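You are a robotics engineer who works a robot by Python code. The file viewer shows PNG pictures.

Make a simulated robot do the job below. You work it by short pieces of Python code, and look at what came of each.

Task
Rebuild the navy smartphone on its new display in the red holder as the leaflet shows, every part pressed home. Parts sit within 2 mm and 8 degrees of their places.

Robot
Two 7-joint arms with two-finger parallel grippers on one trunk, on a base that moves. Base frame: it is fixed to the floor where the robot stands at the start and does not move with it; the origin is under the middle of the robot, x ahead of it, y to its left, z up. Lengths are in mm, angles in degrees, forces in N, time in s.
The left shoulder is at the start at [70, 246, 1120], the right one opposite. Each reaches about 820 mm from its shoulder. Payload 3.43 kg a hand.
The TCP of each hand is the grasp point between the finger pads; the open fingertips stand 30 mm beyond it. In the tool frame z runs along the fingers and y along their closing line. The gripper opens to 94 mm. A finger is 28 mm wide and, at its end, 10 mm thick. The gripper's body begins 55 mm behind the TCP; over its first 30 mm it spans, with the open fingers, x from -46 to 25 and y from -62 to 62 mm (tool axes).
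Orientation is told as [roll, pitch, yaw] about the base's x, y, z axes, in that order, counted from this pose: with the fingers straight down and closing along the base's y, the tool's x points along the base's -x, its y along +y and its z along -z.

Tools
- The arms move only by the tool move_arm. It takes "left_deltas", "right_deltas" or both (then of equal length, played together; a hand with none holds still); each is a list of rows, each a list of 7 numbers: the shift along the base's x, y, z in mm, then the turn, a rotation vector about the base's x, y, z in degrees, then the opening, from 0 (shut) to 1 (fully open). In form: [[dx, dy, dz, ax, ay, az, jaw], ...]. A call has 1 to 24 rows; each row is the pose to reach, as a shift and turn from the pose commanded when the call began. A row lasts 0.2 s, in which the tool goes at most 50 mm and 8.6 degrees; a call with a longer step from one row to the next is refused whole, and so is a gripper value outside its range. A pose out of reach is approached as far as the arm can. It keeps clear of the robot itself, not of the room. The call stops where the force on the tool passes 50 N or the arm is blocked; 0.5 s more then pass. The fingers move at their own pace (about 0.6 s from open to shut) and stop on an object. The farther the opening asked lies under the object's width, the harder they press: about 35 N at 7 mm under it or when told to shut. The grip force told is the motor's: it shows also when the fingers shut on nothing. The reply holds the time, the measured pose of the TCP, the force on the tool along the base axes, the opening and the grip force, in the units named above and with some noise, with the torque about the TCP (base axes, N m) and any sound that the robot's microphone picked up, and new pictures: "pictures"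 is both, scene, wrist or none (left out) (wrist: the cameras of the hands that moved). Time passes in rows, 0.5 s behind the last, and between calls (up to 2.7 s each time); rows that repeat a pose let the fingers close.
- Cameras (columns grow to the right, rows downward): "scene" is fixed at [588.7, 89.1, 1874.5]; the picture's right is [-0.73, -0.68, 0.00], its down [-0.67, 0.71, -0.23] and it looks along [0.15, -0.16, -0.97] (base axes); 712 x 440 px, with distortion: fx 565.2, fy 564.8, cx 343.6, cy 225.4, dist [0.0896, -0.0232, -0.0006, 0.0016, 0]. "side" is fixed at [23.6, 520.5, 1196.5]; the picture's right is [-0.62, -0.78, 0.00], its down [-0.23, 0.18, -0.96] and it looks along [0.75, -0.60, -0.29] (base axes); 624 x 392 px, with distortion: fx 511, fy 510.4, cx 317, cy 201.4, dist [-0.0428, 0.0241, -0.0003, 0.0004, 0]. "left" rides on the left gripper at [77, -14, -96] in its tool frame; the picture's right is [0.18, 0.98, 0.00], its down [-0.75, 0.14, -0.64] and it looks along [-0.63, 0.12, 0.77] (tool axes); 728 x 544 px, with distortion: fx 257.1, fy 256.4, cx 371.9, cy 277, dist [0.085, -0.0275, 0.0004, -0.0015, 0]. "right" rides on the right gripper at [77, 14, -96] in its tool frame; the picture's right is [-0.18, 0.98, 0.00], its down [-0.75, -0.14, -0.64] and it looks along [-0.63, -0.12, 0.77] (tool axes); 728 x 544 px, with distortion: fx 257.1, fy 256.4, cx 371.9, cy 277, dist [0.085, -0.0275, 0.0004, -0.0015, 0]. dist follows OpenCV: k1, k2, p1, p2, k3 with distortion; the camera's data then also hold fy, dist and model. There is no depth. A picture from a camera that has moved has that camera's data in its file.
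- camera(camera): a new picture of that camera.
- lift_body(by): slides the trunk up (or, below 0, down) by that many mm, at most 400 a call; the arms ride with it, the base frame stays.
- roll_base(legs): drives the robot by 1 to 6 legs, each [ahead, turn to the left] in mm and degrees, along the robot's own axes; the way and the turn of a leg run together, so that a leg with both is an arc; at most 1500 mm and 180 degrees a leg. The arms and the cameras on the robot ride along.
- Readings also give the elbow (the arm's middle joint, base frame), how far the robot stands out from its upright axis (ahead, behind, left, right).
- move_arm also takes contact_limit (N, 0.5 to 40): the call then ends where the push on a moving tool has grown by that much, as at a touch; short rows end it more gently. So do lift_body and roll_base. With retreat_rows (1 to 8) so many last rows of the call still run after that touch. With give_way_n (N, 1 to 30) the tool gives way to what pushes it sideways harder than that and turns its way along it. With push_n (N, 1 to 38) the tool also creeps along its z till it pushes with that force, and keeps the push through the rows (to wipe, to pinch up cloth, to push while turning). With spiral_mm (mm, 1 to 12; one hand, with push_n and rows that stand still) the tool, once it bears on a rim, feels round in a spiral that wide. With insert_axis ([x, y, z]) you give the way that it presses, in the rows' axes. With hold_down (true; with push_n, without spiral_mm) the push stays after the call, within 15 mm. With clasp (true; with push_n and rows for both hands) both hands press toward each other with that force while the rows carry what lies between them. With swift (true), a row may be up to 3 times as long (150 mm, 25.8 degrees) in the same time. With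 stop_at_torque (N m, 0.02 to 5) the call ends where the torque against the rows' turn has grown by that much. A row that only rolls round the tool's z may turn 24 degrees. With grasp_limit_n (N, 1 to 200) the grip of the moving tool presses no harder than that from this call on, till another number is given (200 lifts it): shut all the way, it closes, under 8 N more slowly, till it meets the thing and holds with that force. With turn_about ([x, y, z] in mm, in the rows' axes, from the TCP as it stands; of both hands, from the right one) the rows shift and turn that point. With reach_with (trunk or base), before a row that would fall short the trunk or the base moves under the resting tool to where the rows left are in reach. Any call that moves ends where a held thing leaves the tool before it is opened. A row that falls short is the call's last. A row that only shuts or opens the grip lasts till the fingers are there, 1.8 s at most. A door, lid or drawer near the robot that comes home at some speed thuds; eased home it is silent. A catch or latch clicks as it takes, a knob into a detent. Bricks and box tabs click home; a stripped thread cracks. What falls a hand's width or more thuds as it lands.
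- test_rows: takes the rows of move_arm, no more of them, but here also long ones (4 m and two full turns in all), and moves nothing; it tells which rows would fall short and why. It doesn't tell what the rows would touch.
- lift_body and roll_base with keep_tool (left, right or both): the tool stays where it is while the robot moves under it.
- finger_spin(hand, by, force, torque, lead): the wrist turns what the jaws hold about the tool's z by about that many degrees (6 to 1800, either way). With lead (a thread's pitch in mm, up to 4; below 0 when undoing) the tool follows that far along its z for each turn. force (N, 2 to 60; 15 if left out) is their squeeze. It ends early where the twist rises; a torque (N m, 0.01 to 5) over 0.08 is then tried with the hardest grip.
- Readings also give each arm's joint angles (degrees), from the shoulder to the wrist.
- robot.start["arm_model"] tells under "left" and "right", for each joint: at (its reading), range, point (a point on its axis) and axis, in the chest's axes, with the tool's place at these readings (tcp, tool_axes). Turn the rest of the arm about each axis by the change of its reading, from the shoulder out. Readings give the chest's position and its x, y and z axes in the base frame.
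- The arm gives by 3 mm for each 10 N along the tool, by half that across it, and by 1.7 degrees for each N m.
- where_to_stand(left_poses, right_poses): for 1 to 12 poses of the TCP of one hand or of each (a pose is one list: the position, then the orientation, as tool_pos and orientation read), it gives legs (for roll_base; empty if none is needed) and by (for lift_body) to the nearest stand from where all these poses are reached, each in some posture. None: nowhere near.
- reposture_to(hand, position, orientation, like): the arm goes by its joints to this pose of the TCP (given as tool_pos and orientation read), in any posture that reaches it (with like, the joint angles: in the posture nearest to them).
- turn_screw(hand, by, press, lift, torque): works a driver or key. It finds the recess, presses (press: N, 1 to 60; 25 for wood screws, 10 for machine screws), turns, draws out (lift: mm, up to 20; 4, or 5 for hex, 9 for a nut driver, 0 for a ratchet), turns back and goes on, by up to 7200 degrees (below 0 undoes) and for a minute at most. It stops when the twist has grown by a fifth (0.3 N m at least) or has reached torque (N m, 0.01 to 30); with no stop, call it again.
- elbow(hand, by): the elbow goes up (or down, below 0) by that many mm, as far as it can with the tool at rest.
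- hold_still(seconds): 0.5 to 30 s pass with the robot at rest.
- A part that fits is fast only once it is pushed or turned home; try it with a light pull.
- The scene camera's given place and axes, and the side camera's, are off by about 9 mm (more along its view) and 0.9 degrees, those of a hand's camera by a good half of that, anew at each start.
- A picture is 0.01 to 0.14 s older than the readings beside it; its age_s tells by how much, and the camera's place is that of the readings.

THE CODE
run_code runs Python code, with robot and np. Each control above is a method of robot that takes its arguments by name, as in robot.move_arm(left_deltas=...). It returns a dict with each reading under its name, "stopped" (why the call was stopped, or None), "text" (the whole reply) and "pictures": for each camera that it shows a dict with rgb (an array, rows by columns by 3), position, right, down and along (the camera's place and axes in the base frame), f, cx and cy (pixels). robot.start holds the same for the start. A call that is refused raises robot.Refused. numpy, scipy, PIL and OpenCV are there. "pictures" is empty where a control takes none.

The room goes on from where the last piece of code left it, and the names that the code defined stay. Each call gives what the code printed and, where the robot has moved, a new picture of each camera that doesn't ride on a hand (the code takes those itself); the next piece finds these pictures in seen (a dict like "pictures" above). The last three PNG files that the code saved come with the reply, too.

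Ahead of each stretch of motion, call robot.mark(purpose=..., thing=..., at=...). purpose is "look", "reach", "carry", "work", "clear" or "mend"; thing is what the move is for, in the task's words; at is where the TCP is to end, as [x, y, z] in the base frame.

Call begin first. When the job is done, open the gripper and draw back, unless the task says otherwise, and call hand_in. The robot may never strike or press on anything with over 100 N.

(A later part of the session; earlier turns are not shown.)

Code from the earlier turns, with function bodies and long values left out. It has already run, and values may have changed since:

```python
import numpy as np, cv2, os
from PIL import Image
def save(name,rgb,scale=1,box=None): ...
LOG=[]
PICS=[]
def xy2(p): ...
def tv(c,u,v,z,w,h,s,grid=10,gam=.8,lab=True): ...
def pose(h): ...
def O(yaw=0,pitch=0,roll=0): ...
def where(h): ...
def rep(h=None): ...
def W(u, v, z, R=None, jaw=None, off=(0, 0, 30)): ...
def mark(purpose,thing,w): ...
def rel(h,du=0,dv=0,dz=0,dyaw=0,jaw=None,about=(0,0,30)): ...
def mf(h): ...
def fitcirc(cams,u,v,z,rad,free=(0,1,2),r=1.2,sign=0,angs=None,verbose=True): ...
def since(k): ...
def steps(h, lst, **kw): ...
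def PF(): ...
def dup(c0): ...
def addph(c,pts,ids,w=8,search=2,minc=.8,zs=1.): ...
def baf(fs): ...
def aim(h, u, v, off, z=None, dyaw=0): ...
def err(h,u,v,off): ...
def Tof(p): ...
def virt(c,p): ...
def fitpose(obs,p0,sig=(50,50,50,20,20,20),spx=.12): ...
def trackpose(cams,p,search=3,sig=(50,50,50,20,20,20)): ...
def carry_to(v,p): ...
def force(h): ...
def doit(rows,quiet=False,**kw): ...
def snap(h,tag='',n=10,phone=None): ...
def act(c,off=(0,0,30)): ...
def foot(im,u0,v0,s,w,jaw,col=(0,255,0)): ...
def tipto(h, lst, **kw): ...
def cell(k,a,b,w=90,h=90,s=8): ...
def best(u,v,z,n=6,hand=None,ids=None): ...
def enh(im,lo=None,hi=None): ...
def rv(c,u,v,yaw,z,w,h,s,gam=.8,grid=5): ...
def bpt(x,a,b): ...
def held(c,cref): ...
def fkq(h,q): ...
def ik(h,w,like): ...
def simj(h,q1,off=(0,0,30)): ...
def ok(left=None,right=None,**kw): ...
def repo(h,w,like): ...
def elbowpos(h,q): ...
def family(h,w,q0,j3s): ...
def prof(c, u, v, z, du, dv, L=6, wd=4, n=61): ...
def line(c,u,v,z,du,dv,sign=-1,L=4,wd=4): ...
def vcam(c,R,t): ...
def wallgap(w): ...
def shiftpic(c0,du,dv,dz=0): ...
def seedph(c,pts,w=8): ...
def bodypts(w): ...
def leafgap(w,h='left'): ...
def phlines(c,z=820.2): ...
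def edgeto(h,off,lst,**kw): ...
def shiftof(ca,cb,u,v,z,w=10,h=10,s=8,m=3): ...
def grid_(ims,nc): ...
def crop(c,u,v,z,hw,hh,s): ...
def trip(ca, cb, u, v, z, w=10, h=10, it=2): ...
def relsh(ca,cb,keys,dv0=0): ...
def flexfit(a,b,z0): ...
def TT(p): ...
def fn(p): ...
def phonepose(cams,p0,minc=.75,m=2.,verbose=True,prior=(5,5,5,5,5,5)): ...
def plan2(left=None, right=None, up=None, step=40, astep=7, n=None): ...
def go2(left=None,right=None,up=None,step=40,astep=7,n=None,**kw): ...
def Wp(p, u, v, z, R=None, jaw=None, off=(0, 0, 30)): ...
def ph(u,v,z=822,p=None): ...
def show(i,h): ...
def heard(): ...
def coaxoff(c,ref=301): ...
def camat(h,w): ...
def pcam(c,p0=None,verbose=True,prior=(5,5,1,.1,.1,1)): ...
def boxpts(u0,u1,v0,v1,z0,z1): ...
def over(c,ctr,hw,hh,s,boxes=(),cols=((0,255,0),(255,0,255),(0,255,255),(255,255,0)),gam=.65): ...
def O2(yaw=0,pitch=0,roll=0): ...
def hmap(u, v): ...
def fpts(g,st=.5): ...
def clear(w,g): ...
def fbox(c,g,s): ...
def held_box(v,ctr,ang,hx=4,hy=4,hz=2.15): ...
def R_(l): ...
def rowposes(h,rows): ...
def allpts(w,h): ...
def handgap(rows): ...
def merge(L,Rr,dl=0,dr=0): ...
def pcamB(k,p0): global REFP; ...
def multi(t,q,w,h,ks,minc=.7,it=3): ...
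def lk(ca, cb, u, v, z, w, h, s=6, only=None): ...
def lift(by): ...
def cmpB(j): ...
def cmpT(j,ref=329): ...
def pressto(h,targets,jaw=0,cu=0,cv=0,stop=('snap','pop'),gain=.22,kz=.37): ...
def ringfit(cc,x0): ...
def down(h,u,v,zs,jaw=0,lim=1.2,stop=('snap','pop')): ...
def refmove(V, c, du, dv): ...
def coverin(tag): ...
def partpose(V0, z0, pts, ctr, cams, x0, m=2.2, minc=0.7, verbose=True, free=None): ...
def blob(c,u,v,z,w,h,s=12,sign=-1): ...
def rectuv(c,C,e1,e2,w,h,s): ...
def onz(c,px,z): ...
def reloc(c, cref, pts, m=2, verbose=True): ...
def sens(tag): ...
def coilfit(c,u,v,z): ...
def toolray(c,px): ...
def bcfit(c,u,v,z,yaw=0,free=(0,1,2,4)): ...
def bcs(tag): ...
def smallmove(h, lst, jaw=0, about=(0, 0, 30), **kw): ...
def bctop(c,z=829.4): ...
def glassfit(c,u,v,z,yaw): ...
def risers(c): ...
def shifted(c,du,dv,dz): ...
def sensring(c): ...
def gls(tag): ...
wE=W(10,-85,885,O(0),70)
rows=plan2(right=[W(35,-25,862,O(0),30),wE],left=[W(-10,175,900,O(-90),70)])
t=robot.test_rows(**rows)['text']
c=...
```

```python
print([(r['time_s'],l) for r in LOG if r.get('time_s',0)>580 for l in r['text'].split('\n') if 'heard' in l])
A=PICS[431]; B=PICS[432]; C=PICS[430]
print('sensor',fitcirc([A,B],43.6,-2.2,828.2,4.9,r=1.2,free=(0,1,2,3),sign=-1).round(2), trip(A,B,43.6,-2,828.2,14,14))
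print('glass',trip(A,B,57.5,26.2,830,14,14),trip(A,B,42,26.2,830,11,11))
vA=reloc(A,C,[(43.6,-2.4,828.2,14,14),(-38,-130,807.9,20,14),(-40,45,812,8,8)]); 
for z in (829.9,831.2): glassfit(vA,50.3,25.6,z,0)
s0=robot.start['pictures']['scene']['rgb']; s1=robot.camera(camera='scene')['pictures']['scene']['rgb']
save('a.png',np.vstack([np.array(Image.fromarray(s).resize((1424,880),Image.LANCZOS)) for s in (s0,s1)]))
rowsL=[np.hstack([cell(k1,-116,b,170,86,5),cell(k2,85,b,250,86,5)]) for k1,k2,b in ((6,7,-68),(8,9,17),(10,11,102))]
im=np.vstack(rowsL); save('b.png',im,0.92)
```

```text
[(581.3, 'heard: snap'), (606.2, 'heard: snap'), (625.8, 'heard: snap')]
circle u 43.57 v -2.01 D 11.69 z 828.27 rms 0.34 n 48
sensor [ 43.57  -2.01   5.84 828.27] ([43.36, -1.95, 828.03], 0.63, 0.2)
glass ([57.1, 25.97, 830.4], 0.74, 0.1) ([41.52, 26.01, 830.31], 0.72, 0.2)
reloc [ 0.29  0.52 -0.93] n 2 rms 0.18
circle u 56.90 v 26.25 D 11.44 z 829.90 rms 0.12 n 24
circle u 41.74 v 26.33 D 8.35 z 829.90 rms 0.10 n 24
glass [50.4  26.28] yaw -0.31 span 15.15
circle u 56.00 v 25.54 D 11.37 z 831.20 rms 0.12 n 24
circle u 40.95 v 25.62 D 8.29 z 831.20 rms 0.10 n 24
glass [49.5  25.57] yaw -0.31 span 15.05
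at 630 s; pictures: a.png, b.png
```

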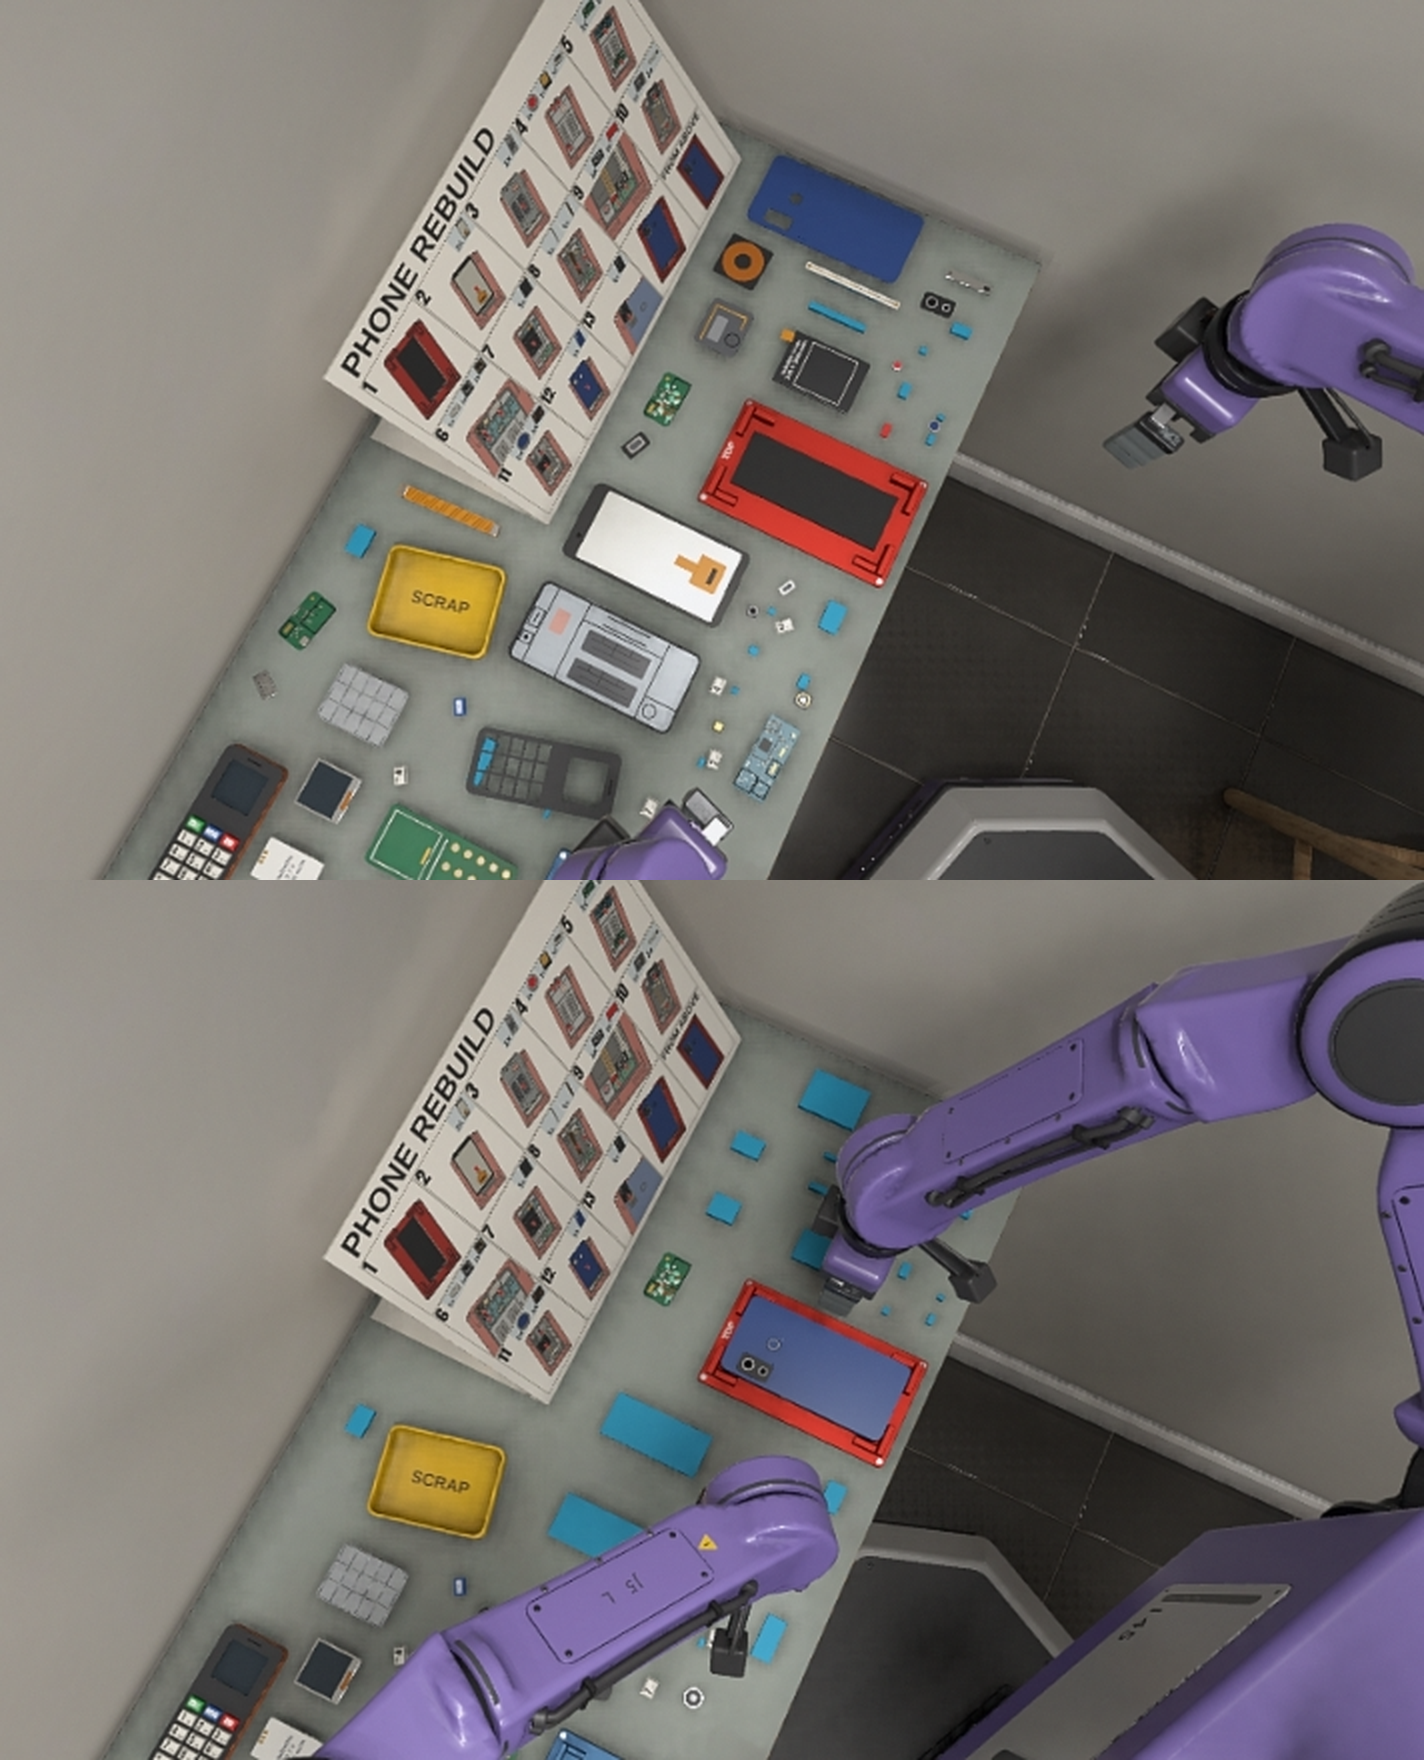

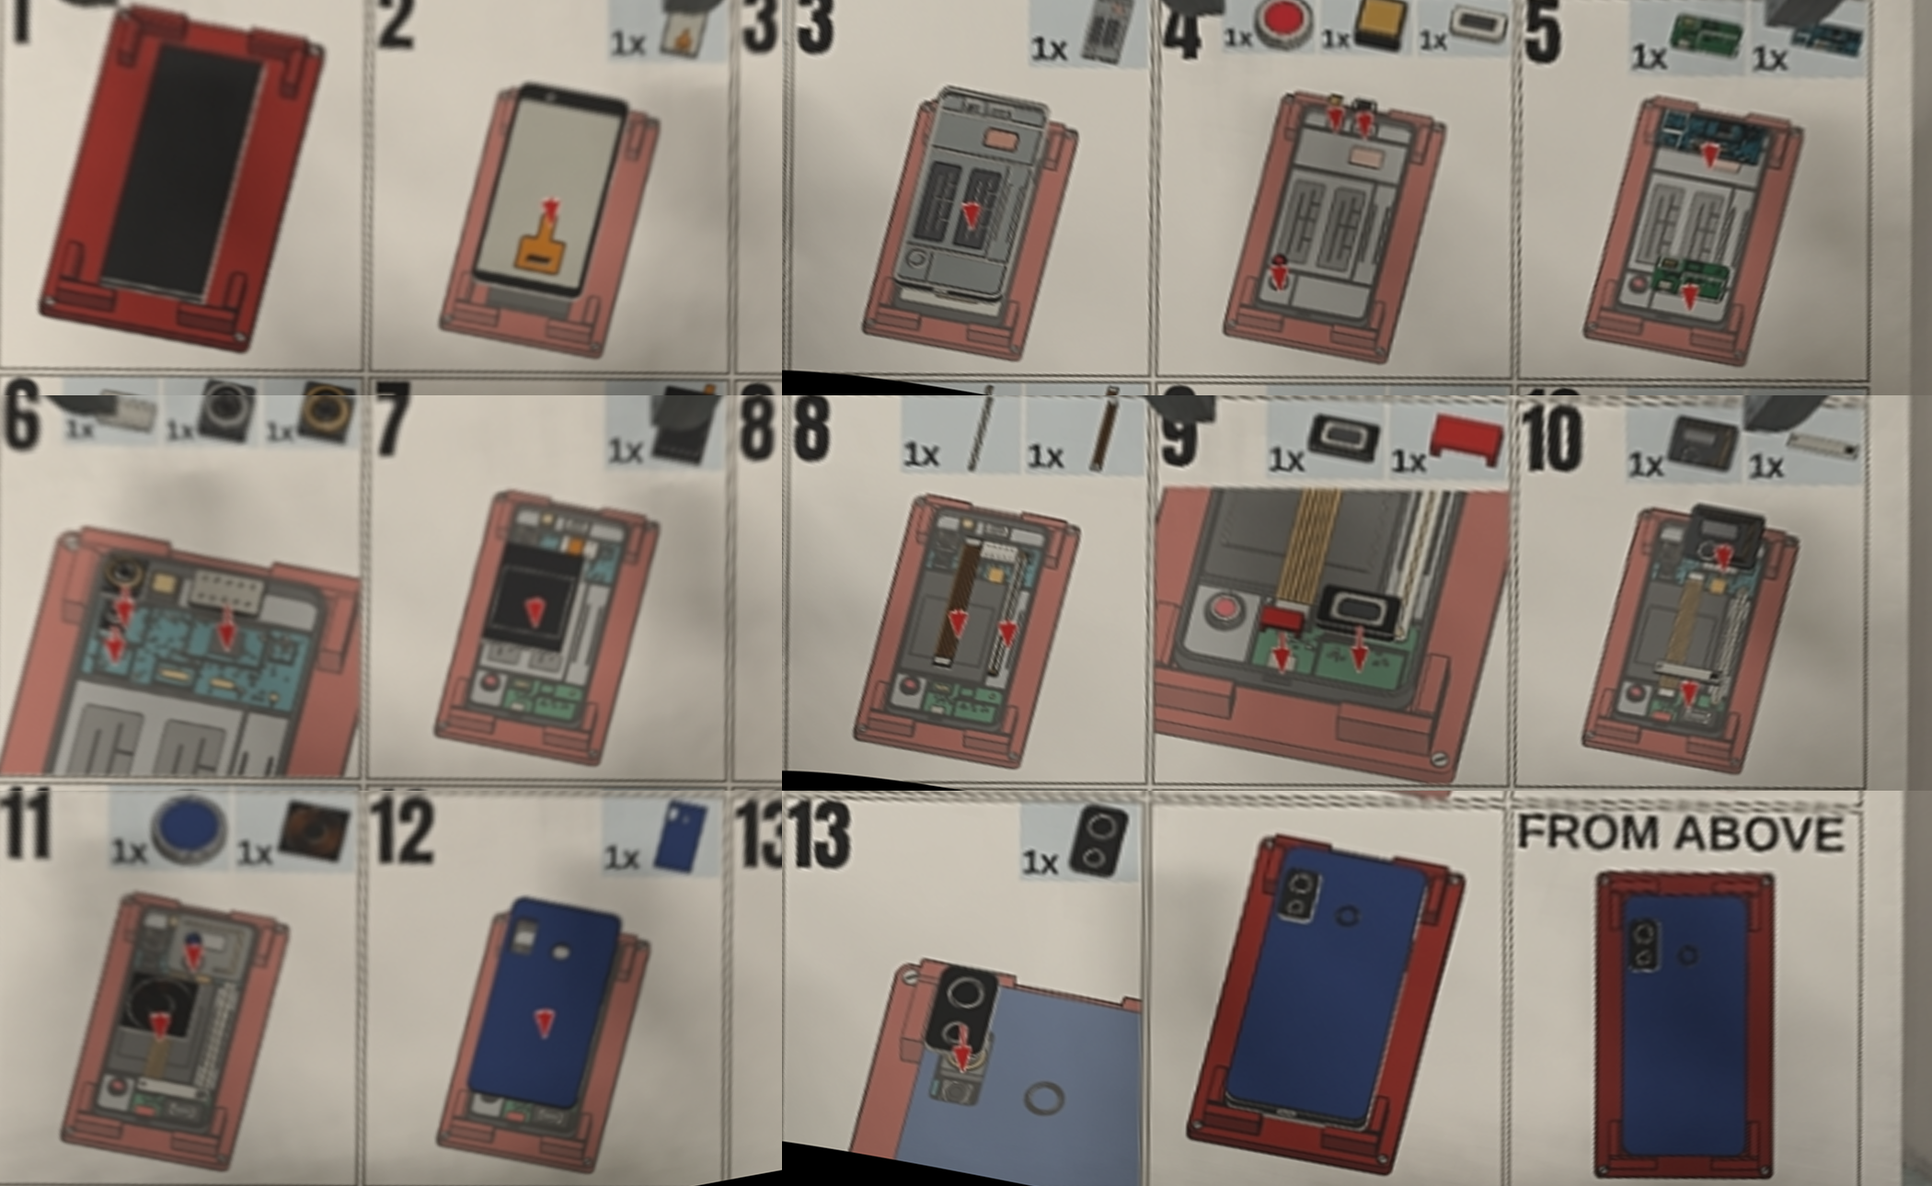

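Request:
hand_in()

```text
Handed in.
```

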